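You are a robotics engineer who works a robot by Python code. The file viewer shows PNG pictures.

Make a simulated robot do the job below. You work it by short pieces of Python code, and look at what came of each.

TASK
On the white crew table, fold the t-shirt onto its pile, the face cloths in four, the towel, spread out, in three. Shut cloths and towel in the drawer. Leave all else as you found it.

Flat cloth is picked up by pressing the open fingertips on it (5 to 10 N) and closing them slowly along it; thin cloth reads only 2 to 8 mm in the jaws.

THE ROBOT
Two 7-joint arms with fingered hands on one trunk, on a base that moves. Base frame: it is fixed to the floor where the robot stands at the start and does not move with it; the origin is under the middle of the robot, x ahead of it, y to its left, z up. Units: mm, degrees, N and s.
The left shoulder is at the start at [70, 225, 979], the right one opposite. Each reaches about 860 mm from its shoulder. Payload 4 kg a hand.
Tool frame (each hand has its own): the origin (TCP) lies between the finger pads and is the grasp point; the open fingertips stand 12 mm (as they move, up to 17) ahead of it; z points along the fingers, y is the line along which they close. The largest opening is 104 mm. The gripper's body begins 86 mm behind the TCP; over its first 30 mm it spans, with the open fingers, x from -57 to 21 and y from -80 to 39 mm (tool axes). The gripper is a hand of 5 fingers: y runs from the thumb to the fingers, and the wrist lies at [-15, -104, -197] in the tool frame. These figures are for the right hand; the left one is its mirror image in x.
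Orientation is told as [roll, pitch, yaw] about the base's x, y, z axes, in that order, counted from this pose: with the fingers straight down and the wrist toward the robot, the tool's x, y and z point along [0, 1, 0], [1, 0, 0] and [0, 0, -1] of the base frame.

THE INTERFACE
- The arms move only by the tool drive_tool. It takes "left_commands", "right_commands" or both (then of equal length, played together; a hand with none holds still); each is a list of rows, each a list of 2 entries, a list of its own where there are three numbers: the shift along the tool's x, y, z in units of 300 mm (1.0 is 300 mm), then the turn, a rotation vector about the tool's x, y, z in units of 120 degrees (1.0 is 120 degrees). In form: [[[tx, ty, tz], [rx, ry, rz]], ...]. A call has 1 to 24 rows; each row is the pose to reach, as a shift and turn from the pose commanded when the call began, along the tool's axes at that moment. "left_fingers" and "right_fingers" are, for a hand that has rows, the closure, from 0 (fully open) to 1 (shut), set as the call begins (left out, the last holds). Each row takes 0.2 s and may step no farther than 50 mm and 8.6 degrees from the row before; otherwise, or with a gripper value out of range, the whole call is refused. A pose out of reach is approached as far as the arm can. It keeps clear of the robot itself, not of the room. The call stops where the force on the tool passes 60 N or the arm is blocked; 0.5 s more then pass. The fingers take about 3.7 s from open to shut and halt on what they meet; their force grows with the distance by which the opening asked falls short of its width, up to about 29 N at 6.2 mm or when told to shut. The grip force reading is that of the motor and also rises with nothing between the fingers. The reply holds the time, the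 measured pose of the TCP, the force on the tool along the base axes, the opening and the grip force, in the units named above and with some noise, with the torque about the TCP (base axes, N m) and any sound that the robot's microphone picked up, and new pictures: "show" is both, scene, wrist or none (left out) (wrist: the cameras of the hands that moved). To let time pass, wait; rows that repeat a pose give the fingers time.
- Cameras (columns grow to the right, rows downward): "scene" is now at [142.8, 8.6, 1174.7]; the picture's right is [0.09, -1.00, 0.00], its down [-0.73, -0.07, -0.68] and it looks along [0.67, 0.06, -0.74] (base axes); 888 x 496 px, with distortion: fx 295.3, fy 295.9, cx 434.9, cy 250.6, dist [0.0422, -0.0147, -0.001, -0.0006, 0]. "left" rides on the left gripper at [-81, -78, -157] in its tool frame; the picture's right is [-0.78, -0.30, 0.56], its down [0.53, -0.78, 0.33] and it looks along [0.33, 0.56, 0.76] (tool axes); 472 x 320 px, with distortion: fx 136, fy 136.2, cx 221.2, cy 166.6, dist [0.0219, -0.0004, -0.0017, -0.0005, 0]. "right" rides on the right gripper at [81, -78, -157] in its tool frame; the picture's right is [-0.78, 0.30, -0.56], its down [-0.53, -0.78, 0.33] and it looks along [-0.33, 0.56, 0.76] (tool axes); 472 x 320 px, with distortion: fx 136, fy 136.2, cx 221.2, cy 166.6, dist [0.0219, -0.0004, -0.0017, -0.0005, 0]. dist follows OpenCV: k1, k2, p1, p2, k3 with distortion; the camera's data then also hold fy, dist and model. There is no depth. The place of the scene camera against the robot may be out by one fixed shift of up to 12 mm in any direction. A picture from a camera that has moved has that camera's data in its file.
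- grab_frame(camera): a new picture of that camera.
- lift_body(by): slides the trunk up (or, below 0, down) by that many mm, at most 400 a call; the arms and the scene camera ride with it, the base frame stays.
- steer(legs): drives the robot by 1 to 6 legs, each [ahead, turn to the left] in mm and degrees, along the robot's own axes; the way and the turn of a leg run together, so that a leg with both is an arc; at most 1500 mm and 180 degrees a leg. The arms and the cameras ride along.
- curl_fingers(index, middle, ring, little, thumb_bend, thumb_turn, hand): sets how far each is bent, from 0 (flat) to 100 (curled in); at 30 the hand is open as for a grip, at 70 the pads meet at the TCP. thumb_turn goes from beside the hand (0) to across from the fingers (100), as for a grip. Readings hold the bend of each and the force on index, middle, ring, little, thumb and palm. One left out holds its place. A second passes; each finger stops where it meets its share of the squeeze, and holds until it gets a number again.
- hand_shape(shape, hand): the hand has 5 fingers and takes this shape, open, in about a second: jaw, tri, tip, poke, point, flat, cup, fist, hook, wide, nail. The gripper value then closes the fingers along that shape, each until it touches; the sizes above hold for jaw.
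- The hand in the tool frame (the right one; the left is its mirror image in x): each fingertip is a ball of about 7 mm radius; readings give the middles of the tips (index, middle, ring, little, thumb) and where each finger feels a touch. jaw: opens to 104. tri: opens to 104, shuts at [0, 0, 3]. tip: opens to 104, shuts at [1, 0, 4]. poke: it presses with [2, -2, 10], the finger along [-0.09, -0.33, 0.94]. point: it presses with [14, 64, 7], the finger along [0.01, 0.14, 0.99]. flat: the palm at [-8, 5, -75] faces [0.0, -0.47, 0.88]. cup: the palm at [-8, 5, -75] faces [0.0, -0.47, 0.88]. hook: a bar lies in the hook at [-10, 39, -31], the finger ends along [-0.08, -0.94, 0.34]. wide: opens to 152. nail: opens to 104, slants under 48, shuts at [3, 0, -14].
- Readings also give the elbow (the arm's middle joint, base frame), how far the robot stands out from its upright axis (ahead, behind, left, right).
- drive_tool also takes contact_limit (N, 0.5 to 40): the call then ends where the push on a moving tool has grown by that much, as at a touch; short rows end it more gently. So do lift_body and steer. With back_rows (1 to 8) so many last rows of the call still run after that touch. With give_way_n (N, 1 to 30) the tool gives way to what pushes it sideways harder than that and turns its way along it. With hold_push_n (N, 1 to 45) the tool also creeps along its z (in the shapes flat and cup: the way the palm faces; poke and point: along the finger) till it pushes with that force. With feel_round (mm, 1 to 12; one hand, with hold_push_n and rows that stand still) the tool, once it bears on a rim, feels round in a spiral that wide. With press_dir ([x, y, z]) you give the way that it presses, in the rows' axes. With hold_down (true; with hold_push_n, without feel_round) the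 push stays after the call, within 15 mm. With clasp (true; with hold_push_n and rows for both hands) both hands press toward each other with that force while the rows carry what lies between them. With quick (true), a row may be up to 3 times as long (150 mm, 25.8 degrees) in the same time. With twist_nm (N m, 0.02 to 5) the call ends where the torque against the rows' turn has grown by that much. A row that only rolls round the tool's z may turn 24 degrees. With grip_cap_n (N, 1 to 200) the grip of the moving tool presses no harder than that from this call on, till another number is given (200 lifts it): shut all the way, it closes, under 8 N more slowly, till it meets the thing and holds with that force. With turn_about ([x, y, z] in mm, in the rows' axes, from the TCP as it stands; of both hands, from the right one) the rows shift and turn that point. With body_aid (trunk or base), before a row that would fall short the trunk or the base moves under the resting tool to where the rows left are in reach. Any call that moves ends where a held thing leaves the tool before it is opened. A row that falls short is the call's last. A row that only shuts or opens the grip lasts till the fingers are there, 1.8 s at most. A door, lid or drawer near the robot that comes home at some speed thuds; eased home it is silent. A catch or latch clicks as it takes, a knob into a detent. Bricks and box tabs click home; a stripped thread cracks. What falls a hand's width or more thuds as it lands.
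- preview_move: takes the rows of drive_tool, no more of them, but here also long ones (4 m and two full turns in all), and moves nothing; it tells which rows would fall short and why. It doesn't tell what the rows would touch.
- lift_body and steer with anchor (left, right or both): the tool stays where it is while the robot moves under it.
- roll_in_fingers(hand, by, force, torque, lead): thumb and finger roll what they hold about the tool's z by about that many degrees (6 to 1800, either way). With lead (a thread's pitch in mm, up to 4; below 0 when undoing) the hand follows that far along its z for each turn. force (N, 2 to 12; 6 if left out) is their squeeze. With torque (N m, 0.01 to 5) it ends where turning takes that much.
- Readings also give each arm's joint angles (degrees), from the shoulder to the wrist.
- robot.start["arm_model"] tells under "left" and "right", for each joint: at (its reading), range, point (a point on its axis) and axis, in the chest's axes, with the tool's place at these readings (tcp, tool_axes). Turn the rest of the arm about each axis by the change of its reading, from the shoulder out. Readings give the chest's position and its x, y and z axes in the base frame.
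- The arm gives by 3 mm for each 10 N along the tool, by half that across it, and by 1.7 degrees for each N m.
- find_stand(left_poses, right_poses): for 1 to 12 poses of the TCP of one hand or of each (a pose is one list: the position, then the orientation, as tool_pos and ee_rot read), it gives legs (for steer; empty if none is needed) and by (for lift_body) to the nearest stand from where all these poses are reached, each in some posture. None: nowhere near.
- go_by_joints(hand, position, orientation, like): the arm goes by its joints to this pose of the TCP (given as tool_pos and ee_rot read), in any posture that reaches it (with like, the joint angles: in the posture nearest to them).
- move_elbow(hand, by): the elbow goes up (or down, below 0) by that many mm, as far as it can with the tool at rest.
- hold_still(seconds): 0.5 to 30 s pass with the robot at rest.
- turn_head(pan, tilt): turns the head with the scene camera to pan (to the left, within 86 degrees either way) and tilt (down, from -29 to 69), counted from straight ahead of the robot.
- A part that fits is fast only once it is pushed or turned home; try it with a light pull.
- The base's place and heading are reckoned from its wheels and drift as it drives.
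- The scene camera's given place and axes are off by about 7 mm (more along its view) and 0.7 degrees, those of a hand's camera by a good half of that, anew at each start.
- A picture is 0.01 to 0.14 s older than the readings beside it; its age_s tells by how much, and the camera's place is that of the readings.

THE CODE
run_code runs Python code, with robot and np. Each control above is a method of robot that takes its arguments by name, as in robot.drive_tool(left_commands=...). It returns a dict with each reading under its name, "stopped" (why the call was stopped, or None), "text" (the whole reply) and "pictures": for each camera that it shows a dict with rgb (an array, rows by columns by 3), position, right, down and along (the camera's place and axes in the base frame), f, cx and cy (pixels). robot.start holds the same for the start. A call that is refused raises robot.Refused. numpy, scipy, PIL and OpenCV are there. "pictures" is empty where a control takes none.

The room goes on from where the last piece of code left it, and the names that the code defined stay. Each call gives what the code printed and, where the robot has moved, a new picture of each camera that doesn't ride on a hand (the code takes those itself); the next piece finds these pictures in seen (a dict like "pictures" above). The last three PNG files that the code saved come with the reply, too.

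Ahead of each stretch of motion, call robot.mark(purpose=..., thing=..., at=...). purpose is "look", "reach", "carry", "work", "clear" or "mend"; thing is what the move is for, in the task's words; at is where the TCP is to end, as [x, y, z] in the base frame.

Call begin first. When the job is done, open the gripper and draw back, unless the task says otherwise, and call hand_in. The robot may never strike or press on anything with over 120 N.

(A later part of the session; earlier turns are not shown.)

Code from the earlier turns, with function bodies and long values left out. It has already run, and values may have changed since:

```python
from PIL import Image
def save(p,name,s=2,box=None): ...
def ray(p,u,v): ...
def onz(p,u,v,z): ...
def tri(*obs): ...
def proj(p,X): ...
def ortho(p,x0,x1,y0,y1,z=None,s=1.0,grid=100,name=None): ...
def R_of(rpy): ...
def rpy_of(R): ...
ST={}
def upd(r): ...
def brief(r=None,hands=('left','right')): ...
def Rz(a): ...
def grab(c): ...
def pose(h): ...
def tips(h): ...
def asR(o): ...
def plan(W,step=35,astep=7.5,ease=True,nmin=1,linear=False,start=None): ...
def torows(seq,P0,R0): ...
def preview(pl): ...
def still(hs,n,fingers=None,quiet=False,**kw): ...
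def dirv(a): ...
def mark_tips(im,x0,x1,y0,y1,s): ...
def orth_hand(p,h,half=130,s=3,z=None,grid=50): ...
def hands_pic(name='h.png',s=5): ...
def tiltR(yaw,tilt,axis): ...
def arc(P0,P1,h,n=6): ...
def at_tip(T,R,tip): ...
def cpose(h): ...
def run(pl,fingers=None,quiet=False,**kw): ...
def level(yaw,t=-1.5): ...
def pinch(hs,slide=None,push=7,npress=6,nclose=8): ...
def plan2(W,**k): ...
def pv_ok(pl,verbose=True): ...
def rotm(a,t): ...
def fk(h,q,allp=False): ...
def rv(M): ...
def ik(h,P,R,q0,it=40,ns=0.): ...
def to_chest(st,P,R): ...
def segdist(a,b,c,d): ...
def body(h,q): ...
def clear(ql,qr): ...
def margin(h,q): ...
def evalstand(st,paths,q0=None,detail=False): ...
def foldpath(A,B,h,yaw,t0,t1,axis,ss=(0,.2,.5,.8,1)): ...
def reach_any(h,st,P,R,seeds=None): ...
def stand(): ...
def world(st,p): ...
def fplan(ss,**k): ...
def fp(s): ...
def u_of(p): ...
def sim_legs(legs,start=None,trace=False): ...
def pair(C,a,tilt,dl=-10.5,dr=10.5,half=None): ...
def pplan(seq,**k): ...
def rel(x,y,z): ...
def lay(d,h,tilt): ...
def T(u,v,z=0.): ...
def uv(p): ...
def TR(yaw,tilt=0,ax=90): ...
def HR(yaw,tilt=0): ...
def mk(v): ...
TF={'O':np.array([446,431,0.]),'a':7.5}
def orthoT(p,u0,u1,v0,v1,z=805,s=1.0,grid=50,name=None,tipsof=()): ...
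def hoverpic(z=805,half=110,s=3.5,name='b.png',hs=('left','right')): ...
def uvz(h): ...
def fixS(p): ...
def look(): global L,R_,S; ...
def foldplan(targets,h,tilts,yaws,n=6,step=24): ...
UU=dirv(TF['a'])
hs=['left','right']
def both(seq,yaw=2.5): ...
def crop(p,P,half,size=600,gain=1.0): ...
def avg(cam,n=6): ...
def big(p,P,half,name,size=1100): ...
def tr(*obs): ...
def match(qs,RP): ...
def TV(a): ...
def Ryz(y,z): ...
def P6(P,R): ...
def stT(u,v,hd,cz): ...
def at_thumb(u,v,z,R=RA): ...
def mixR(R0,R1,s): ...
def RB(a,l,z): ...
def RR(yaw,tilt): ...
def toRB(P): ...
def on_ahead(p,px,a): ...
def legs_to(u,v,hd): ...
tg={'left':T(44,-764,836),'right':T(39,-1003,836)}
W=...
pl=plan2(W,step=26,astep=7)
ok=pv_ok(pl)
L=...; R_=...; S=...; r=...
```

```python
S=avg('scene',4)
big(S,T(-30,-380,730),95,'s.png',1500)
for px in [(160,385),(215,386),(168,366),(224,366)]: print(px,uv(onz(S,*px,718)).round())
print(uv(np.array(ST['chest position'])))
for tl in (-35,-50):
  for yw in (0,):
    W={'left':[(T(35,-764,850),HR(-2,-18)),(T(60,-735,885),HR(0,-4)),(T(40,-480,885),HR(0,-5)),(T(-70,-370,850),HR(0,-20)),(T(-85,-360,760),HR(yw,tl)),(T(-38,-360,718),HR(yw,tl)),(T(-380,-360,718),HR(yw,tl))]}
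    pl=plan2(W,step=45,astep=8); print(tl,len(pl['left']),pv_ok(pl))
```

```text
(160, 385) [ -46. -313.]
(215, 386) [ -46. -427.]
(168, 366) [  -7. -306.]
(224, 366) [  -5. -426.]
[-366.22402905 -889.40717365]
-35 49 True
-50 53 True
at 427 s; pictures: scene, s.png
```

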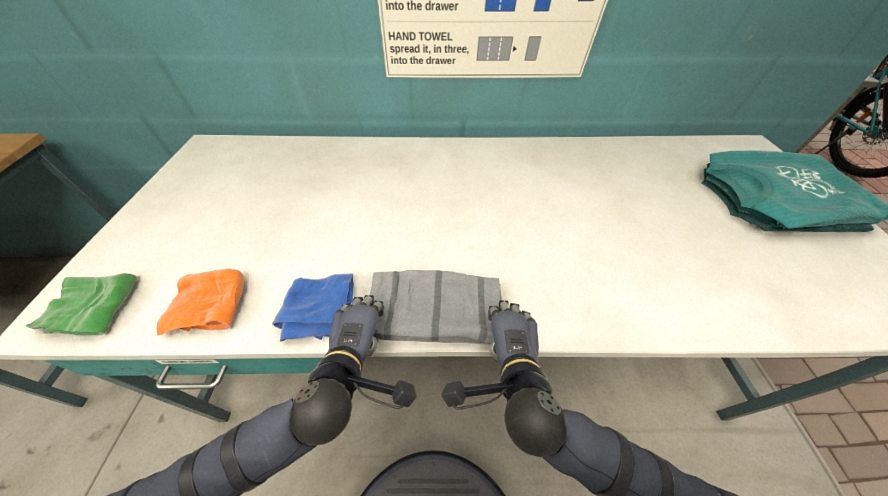

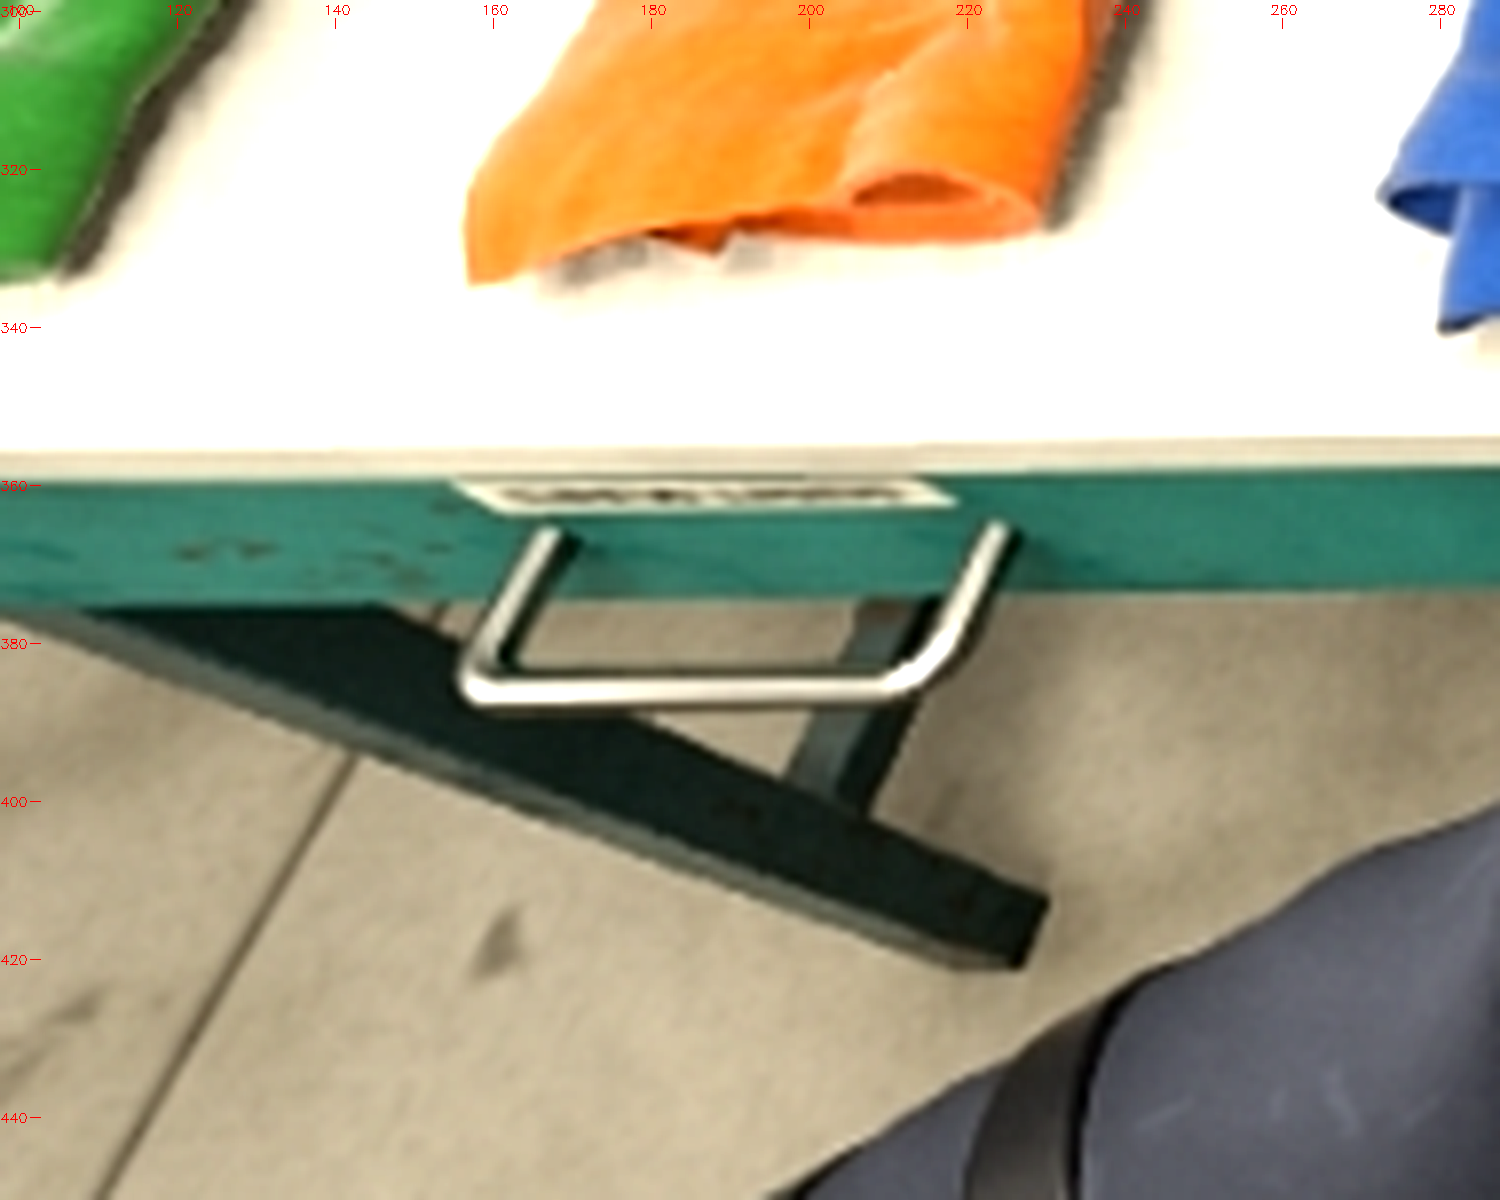

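```python
W={'left':[(T(35,-764,850),HR(-2,-18)),(T(60,-735,885),HR(0,-4)),(T(40,-480,885),HR(0,-5)),(T(-70,-375,850),HR(1,-22)),(T(-105,-368,775),HR(1.4,-45))],
   'right':[(T(28,-1003,850),HR(-2,-18)),(T(45,-1005,885),HR(-2,-8)),(T(100,-1005,895),HR(-2,-3)),(T(135,-1005,895),HR(-2,0)),(T(150,-1005,890),HR(-2,0))]}
pl=plan2(W,step=32,astep=7.5)
ok=pv_ok(pl); print(len(pl['left']))
if ok:
    robot.mark(purpose='reach',thing='drawer',at=list(map(float,T(-46,-368,718))))
    r=run(pl,fingers={'left':0.58})
    S=avg('scene',3);L=avg('left',3);R_=avg('right',3)
    a=orthoT(S,-20,240,-1070,-700,z=810,s=2.4,grid=25)
    b=orthoT(R_,-20,240,-1070,-700,z=810,s=2.4,grid=25)
    Image.fromarray(np.hstack([a,b])).save('s.png')
    big(L,T(-45,-370,718),110,'l.png',1100)
```

```text
20
   left joints allow a turn about the tool's z of : [170.0, -100.0]
   right joints allow a turn about the tool's z of : [30.0, -230.0]
left pos [391.5, 53.2, 775.1] rot [0.0, -44.9, 8.7] F [-0.6, -0.7, -0.2] w 43.2 gf 0.1 ff [0.0, 0.1, 0.0, 0.0, 0.0, 0.0] elb [50.0, -234.0, 927.0]
right pos [725.4, -545.6, 890.4] rot [-0.1, -0.3, 5.9] F [-1.4, -0.1, -0.5] w 38.6 gf 0.0 ff [0.0, 0.0, 0.0, 0.0, 0.0, 0.0] elb [477.0, -798.9, 933.0]
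t 431.6 base [194.8, -499.2, 9.0] chest [198.8, -498.6, 1199.0]
at 432 s; pictures: scene, s.png, l.png
```

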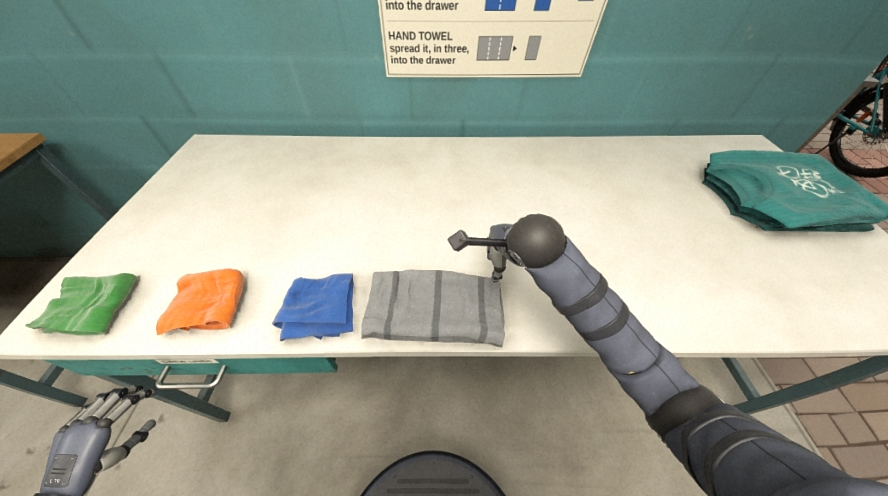

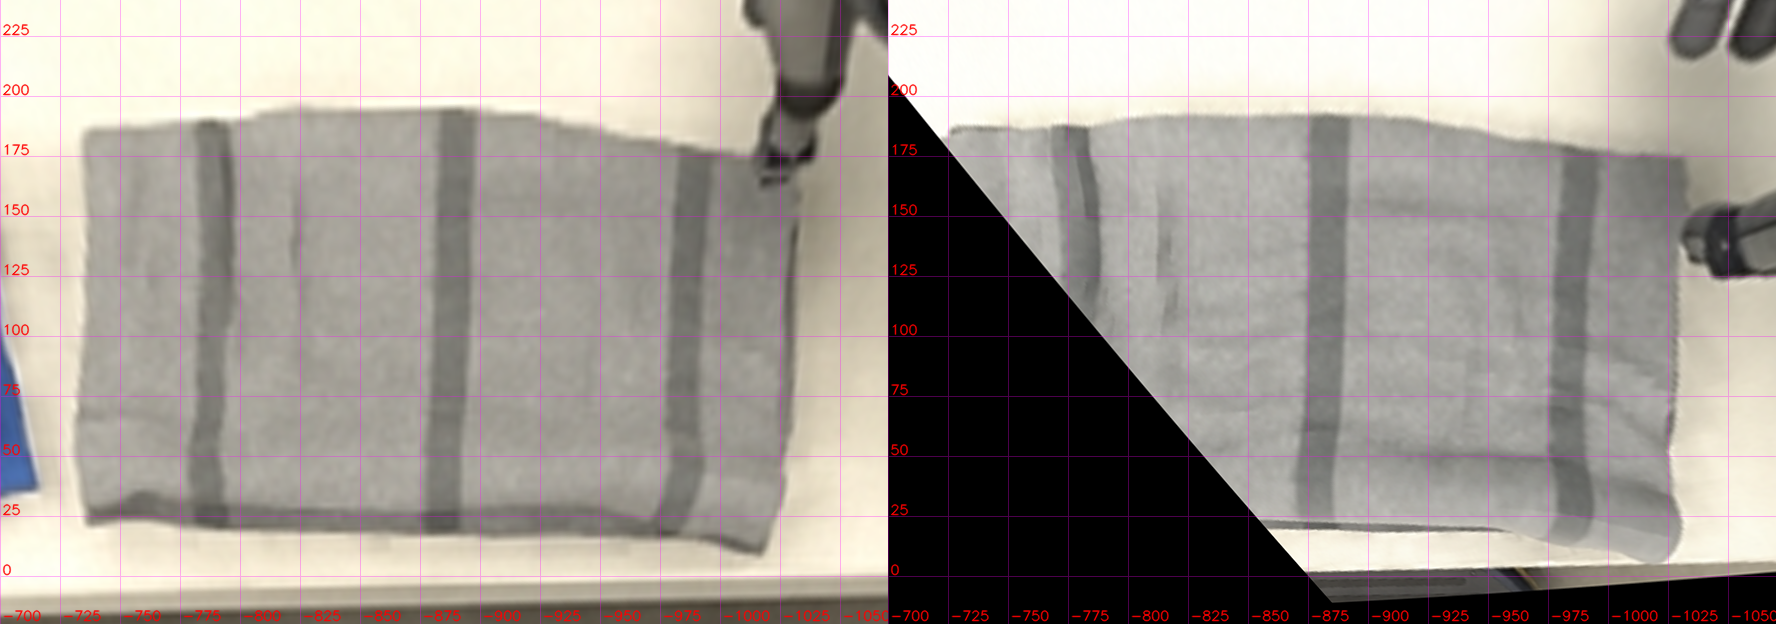

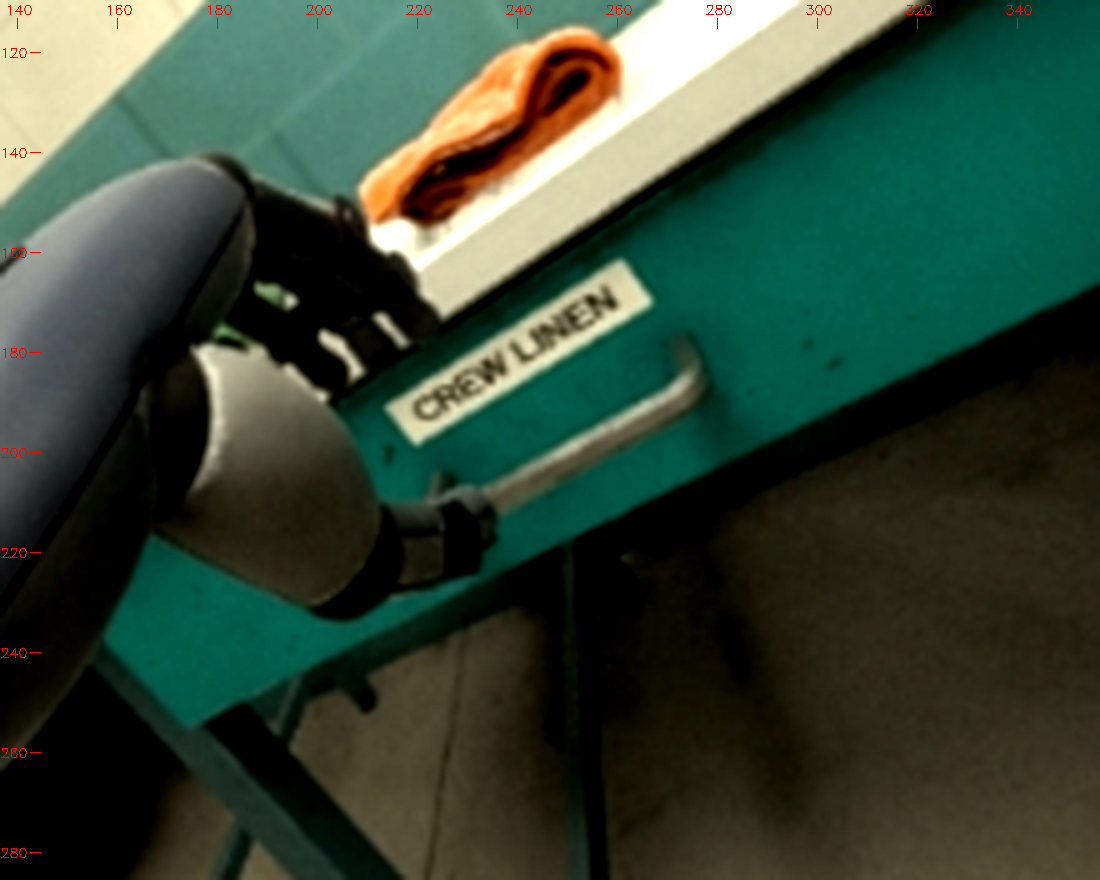

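```python
print('attach R',tr((L,(273,178)),(S,(224.5,365.5))))
print('attach L',tr((L,(225,205)),(S,(168.5,366))))
SP=np.linspace((160,386.3),(211,385.5),60)
for q in [(240,207),(252,200.5),(266,193)]:
    c=[tr((L,q),(S,tuple(x))) for x in SP]; i=int(np.argmin([e for _,e in c])); print(q,SP[i].round(),c[i])
print('label BR',tr((L,(267,169.5)),(S,(219,362))))
def on_u(p,px,u0):
    o,d=ray(p,*px); t=((T(u0,0,0)-o)@UU)/(d@UU); X=o+t*d; return np.r_[uv(X),X[2]].round()
for px in [(270,205),(340,173),(175,255),(260,155),(258,151)]: print(px,on_u(L,px,-3))
print('front right bottom',on_u(S,(336,372),2),' left bottom',on_u(S,(50,372),-8))
```

```text
attach R (array([  -3.1, -423.8,  711.5]), np.float64(1.1))
attach L (array([  -4.7, -301.9,  710.6]), np.float64(0.2))
(240, 207) [179. 386.] (array([ -45.5, -348.1,  710.9]), np.float64(0.0))
(252, 200.5) [192. 386.] (array([ -44.9, -375. ,  711.1]), np.float64(0.1))
(266, 193) [206. 386.] (array([ -44.3, -404. ,  711.4]), np.float64(0.3))
label BR (array([  -3.1, -423.8,  733.2]), np.float64(1.1))
(270, 205) [  -3. -387.  660.]
(340, 173) [  -3. -523.  658.]
(175, 255) [ -3. -64. 648.]
(260, 155) [  -3. -430.  765.]
(258, 151) [  -3. -431.  774.]
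front right bottom [   2. -653.  660.]  left bottom [ -8.   4. 663.]
at 432 s; pictures: none, as the robot has not moved
```

```python
RH=HR(1.2,-37)
PH=T(-45,-374,711)+RH[:,2]*4
pl=plan2({'left':[(PH-RH[:,2]*35,RH),(PH,RH)]},step=14)
ok=pv_ok(pl)
if ok:
    r=run(pl,fingers={'left':0.68})
    if not r.get('stopped'):
        r=still(['left'],6,fingers={'left':1})
        look(); big(L,T(-45,-370,718),70,'l.png',800)
```

```text
left joints allow a turn about the tool's z of : [320.0, -40.0]
left pos [452.6, 55.0, 708.2] rot [-0.1, -37.3, 8.7] F [0.1, -0.5, -1.0] w 32.4 gf 0.0 ff [0.1, 0.0, 0.0, 0.0, 0.0, 0.1] elb [88.0, -203.0, 910.0]
t 433.6 base [194.8, -499.2, 9.0] chest [199.0, -498.5, 1199.7]
   left_mean force : [2.76, -0.72, -1.13]
   left_touch : [[-4.9, 5.5, -1.6], [11.9, 4.0, -0.8], [28.8, 5.4, -1.8], [42.8, 3.8, -9.4], [-0.7, -5.8, -2.6]]
   right_mean force : [-1.44, -0.11, -0.42]
   left joints allow a turn about the tool's z of : [320.0, -40.0]
left pos [453.8, 54.7, 706.7] rot [1.1, -37.2, 7.6] F [5.3, -1.5, -1.5] w 0.2 gf 29.0 ff [13.7, 5.6, 3.6, 9.4, 26.3, 0.0] elb [89.0, -203.0, 909.0]
t 436.2 base [194.8, -499.2, 9.0] chest [199.7, -498.4, 1199.6]
at 436 s; pictures: scene, l.png
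```

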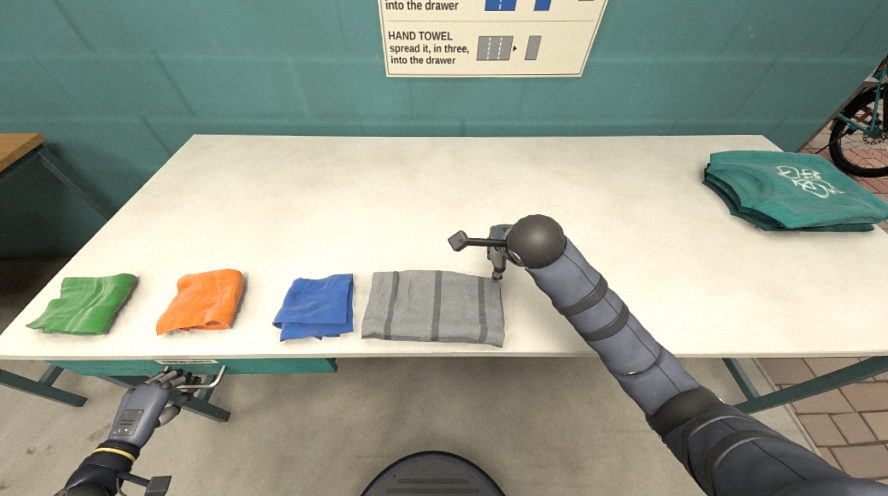

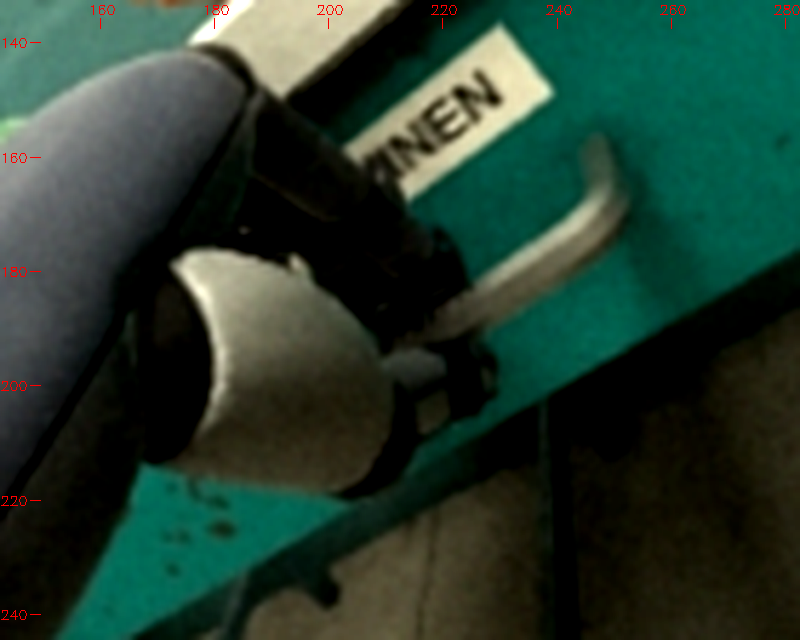

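```python
DU=dirv(TF['a']+1.3) if False else np.array([np.cos(np.radians(TF['a']+1.3)),np.sin(np.radians(TF['a']+1.3)),0])
P0,R0=cpose('left'); PD0=P0.copy()
robot.mark(purpose='work',thing='drawer',at=list(map(float,P0-DU*330)))
ds=[4,10,20,34,50,68,86,104,122,140,158,175,190,200]
pl={'left':[(P0-DU*d,R0) for d in ds]}
r=run(pl,give_way_n=8)
print(r.get('stopped'), [l for l in r['text'].split('\n') if 'sound' in l or 'hear' in l])
look()
save(S,'s.png',3,box=(0,300,450,496))
```

```text
left_touch : [[-4.4, 6.5, -3.2], [11.7, 4.1, 0.1], [28.3, 5.0, -1.7], [42.8, 2.7, -9.6], [-0.3, -4.9, -2.6]]
   left joints allow a turn about the tool's z of : [100.0, -110.0]
left pos [257.1, 23.4, 706.2] rot [3.2, -37.2, 5.4] F [4.9, 3.3, -2.0] w 0.0 gf 28.9 ff [15.0, 5.7, 3.5, 5.5, 26.6, 0.0] elb [20.0, -264.0, 948.0]
t 439.4 base [194.8, -499.2, 9.0] chest [199.5, -497.4, 1199.6]
None []
at 439 s; pictures: scene, s.png
```

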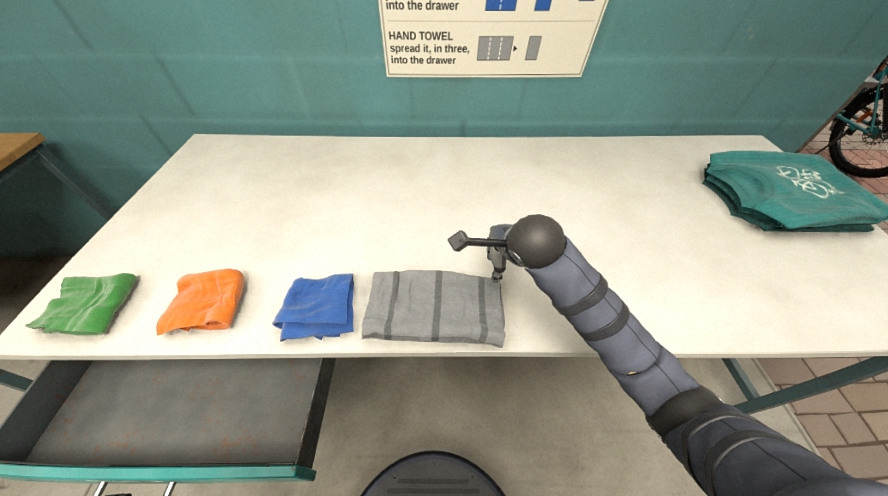

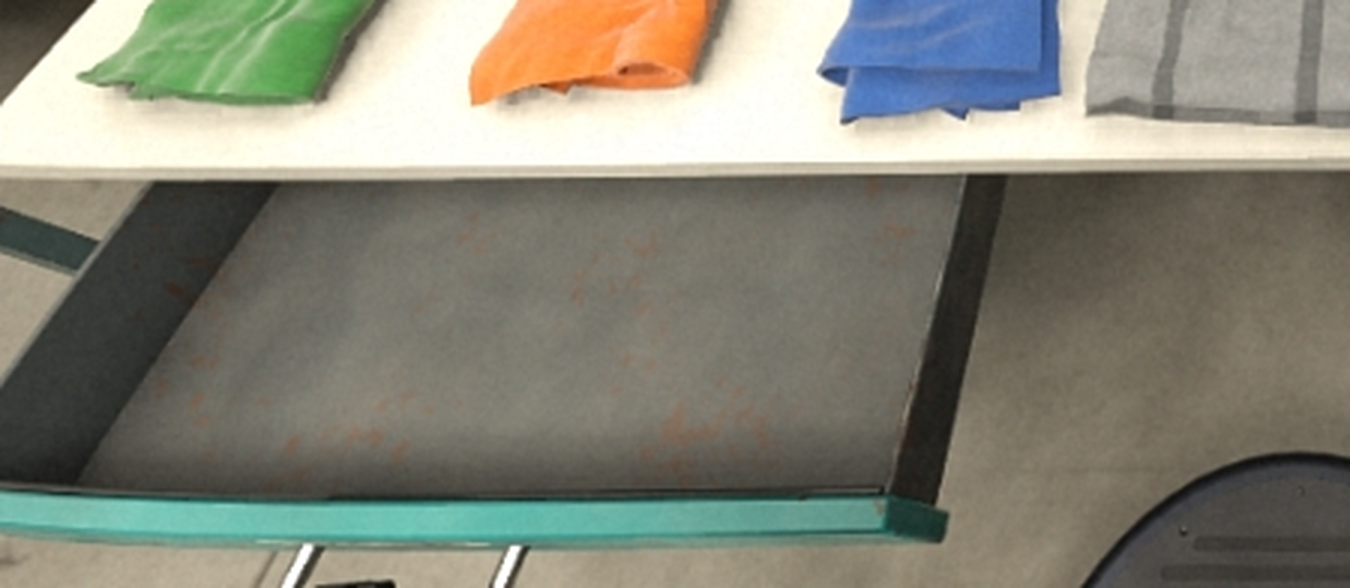

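```python
P1,R1=pose('left')
pl={'left':[(P1-DU*d,R1) for d in np.linspace(12.5,200,16)]}
print(pv_ok(pl))
r=run(pl,contact_limit=9)
print(r.get('stopped'),np.linalg.norm(pose('left')[0]-PD0))
print(r['text'][:900])
```

```text
True
STOPPED: stopped in row 14 (left hand): the force on the tool changed by as much as was asked; the commanded pose now lies on the row's line, as far along as the tool got
   left_touch : [[-5.9, 6.4, -2.3], [10.0, 3.7, -1.0], [28.0, 4.2, -2.2], [42.9, 2.5, -8.9], [-1.2, -4.0, -4.0]]
   left joints allow a turn about the tool's z of : [70.0, -50.0]
   stopped in row 14 (left hand) : the force on the tool changed by as much as was asked; the commanded pose now lies on the row's line, as far along as the tool got
left pos [106.2, 0.5, 705.5] rot [3.8, -37.2, 4.6] F [3.2, 1.8, -1.2] w 0.5 gf 29.0 ff [15.3, 6.3, 3.6, 7.0, 27.6, 0.0] elb [-10.0, -255.0, 977.0]
t 446.6 base [194.7, -499.2, 9.1] chest [199.7, -497.5, 1199.8]
stopped in row 14 (left hand): the force on the tool changed by as much as was asked; the commanded pose now lies on the row's line, as far along as the tool got 351.80227401197965
clock: 446.6
left_tool_pos: [106.2, 0.5, 705.5]
left_ee_rot: [3.8, -37.2, 4.6]
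left_force: [3.2, 1.8, -1.2]
left_torque: [0.16, -0.1, -0.09]
left_grip_width: 0.5
left_finger_force: 29.0
left_shape: jaw
left_bend: [70.0, 71.0, 69.0, 71.0, 70.0, 100.0]
left_finger forces: [15.3, 6.3, 3.6, 7.0, 27.6, 0.0]
left_fingertips: [[-4.4, 7.4, 4.2], [9.8, 5.6, 3.3], [28.4, 7.9, 0.8], [42.7, 6.0, -12.1], [-1.4, -5.7, 2.8]]
left_touch: [[-5.9, 6.4, -2.3], [10.0, 3.7, -1.0], [28.0, 4.2, -2.2], [42.9, 2.5, -8.9], [-1.2, -4.0, -4.0]]
left_joint angles: [-48.4, 5.1, 67.1, 59.2, 130.4, -88.3, -126.9]
left_elbow: [-10.0, -255.0, 977.0]
right_tool_pos: [725.8, -544.6, 889.9]
right_ee_rot: [-0.1, -0.3, 5.9]
right_force: [-0.7, 0.4, -1.5]
right_torque: [-0.06, -0.3, -0.01]
right_grip_width: 38.6
right_finger_force: 0.1
right_shape: jaw
right_bend: [54.0, 54.0, 55.0, 55.0, 55.0, 100.0]
right_finger forces: [0.0
at 447 s; pictures: scene
```

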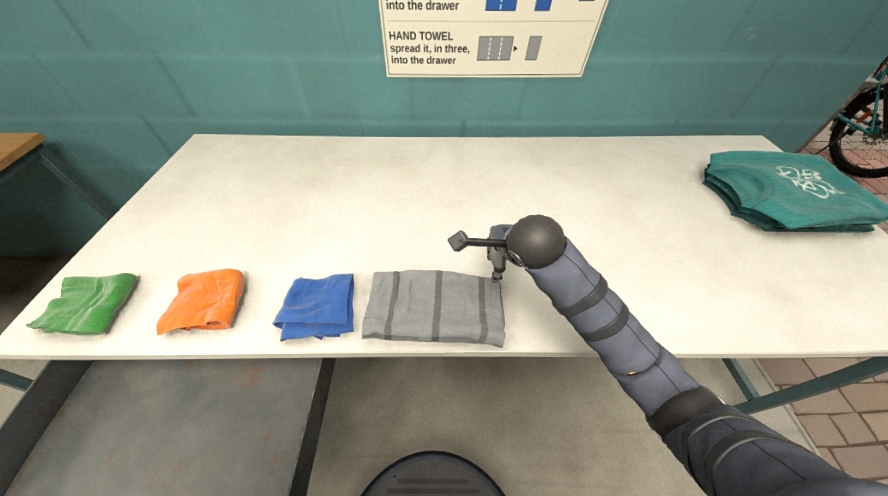

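```python
Ph,Rh=pose('left'); PDopen=Ph.copy()
W={'left':[(Ph-Rh[:,2]*45,HR(0,-37)),(T(-370,-385,830),HR(0,-25)),(T(-130,-400,880),HR(0,-8)),(T(70,-520,895),HR(0,0)),(T(150,-735,890),HR(0,0)),(T(165,-762,868),HR(0,0))]}
pl=plan2(W,step=40,astep=7.5)
ok=pv_ok(pl); print(len(pl['left']),ok)
if ok:
    robot.mark(purpose='clear',thing='drawer',at=list(map(float,Ph-Rh[:,2]*45)))
    r=still(['left'],4,fingers={'left':0.58},quiet=True)
    robot.mark(purpose='reach',thing='towel',at=list(map(float,T(165,-762,820))))
    pl=plan2(W,step=40,astep=7.5)
    r=run(pl)
    print(ST['left_joint angles'],ST['right_joint angles'])
    S=avg('scene',3);L=avg('left',3);R_=avg('right',3)
    Image.fromarray(np.hstack([np.array(Image.fromarray(L['rgb']).resize((944,640))),np.array(Image.fromarray(R_['rgb']).resize((944,640)))])).save('b.png')
```

```text
24 True
   left joints allow a turn about the tool's z of : [220.0, -50.0]
left pos [711.9, -296.6, 873.3] rot [-0.7, 0.4, 8.2] F [0.3, -1.0, -0.1] w 43.9 gf 0.1 ff [0.1, 0.1, 0.0, 0.1, 0.1, 0.0] elb [373.0, -156.0, 921.0]
t 455.0 base [194.8, -499.2, 9.0] chest [199.0, -498.5, 1200.2]
[25.7, 17.1, -30.6, 111.0, 9.4, -92.2, 34.1] [28.0, 22.3, -36.5, 117.4, 10.6, -97.3, 43.8]
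at 455 s; pictures: scene, b.png
```

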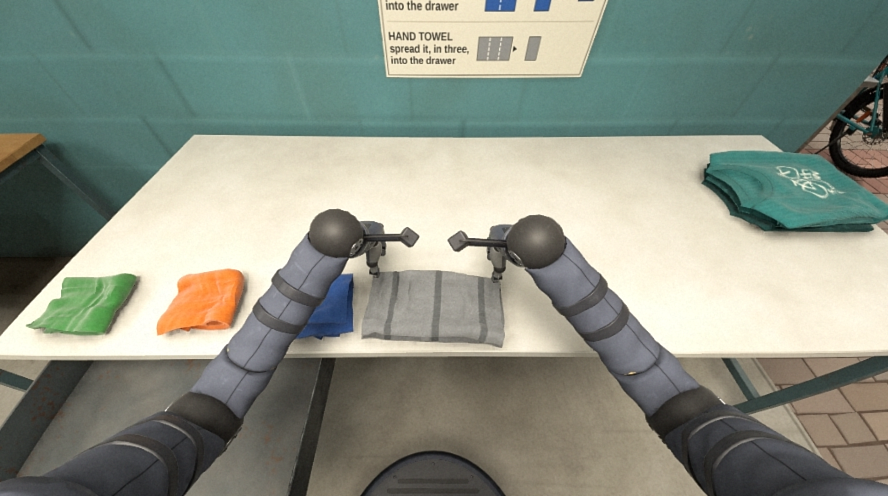

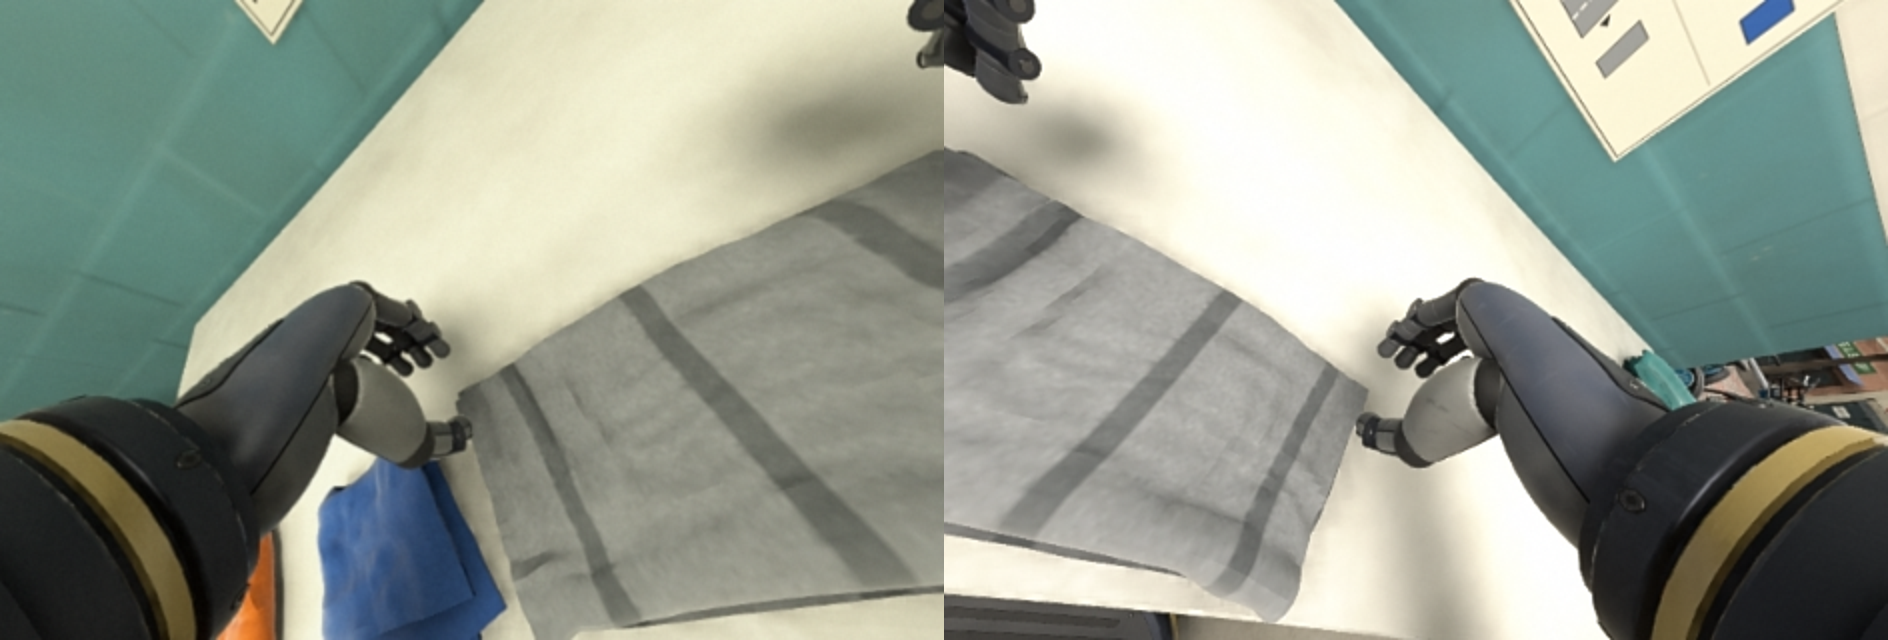

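```python
a=orthoT(L,110,220,-830,-710,z=810,s=7,grid=10,tipsof=hs)
b=orthoT(R_,110,220,-1060,-940,z=810,s=7,grid=10,tipsof=hs)
Image.fromarray(np.clip(np.hstack([a,b])*1.15,0,255).astype(np.uint8)).save('b.png')
a=orthoT(S,110,220,-1060,-710,z=810,s=5,grid=10)
Image.fromarray(a).save('s.png')
```

```text
at 455 s; pictures: b.png, s.png
```

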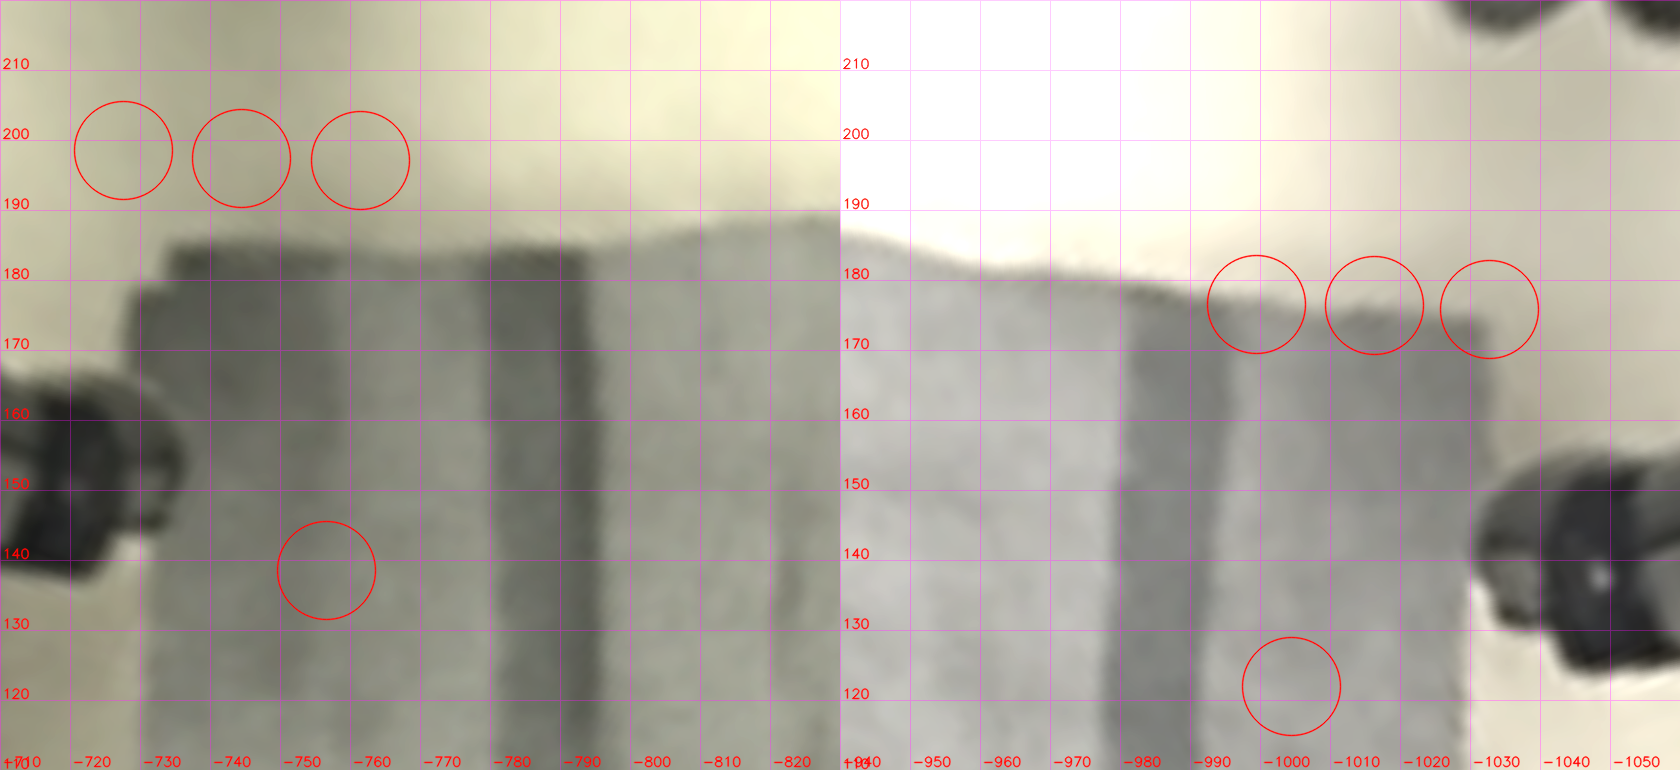

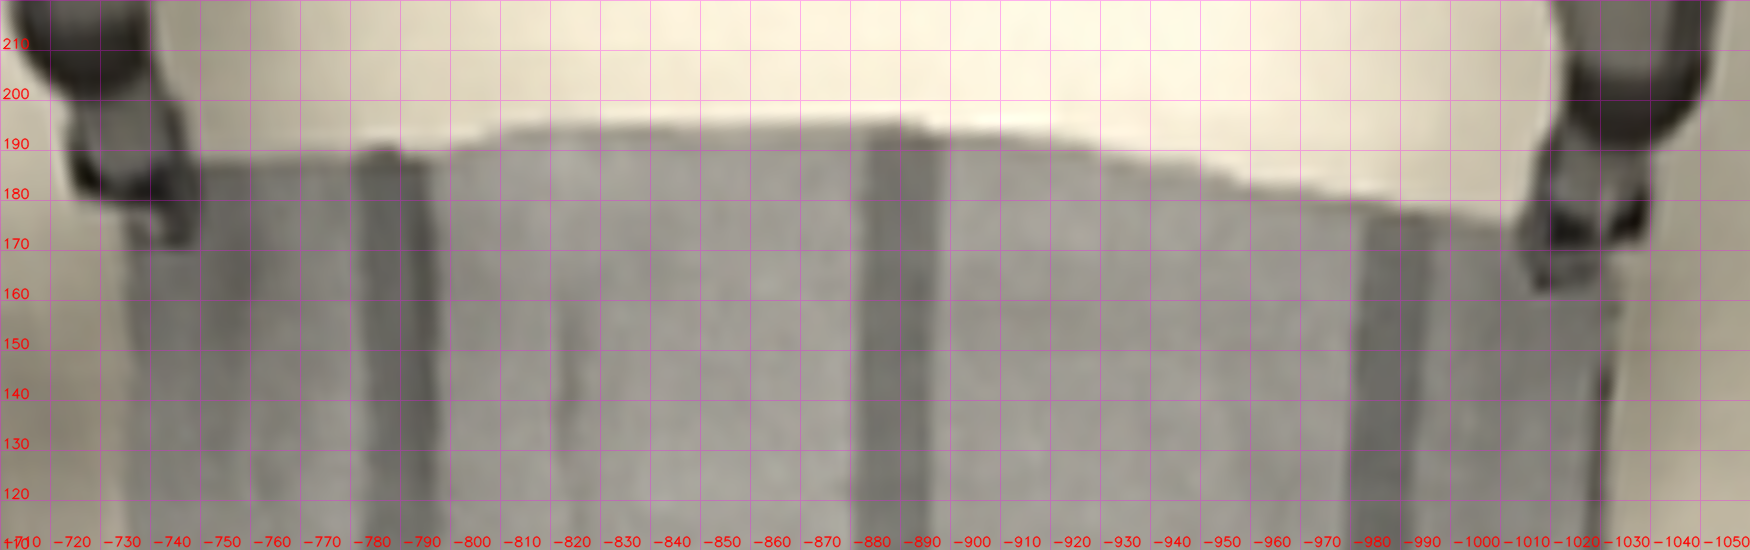

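```python
GL=(167,-763);GR=(155,-1003)
pl=plan2({'left':[(T(*GL,845),HR(-1,6)),(T(*GL,825),HR(-1,6))],'right':[(T(*GR,848),HR(-3,6)),(T(*GR,825),HR(-3,6))]},step=16)
r=run(pl,fingers={'left':0.62,'right':0.58},quiet=True)
r=pinch(hs,push=7,nclose=9)
robot.mark(purpose='carry',thing='towel',at=list(map(float,T(-60,-380,690))))
pl=plan2({'left':[(T(GL[0]-3,GL[1],875),HR(-1,3))],'right':[(T(GR[0]-3,GR[1],875),HR(-3,3))]},step=14)
r=run(pl)
look()
Image.fromarray(np.hstack([np.array(Image.fromarray(L['rgb']).resize((944,640))),np.array(Image.fromarray(R_['rgb']).resize((944,640)))])).save('b.png')
save(S,'s.png',5,box=(320,220,560,370))
```

```text
pressed {'left': ([710.7, -303.3, 816.3], [0.7, -1.5, 5.4], 38.4), 'right': ([729.8, -543.7, 815.5], [0.1, 0.3, 5.7], 42.8)}
   left_mean force : [-1.06, 0.1, 6.69]
   right_mean force : [-1.41, 0.37, 6.87]
   left joints allow a turn about the tool's z of : [200.0, -70.0]
   right joints allow a turn about the tool's z of : [50.0, -210.0]
left pos [709.4, -303.7, 815.6] rot [-0.3, 5.7, 6.2] F [-0.4, -0.5, 6.8] w 0.0 gf 28.7 ff [0.0, 0.1, 0.0, 0.0, 0.1, 0.0] elb [366.0, -164.0, 914.0]
right pos [728.5, -543.3, 815.4] rot [0.2, 5.9, 4.8] F [-1.4, 0.3, 8.4] w 0.0 gf 29.4 ff [0.0, 0.1, 0.0, 0.0, 0.0, 0.0] elb [461.0, -792.0, 922.0]
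t 461.8 base [194.8, -499.2, 9.0] chest [196.8, -498.8, 1200.2]
   left joints allow a turn about the tool's z of : [210.0, -50.0]
   right joints allow a turn about the tool's z of : [30.0, -230.0]
left pos [709.5, -303.5, 874.6] rot [0.2, 3.1, 6.4] F [-0.3, -1.3, -1.2] w 0.0 gf 29.0 ff [0.0, 0.0, 0.1, 0.0, 0.1, 0.1] elb [383.0, -162.0, 923.0]
right pos [729.4, -543.8, 876.7] rot [0.0, 3.2, 4.2] F [0.1, 1.0, -2.5] w 0.0 gf 28.8 ff [0.0, 0.0, 0.0, 0.0, 0.0, 0.0] elb [479.0, -788.0, 932.0]
t 463.5 base [194.8, -499.2, 9.0] chest [199.1, -498.5, 1200.2]
at 464 s; pictures: scene, b.png, s.png
```

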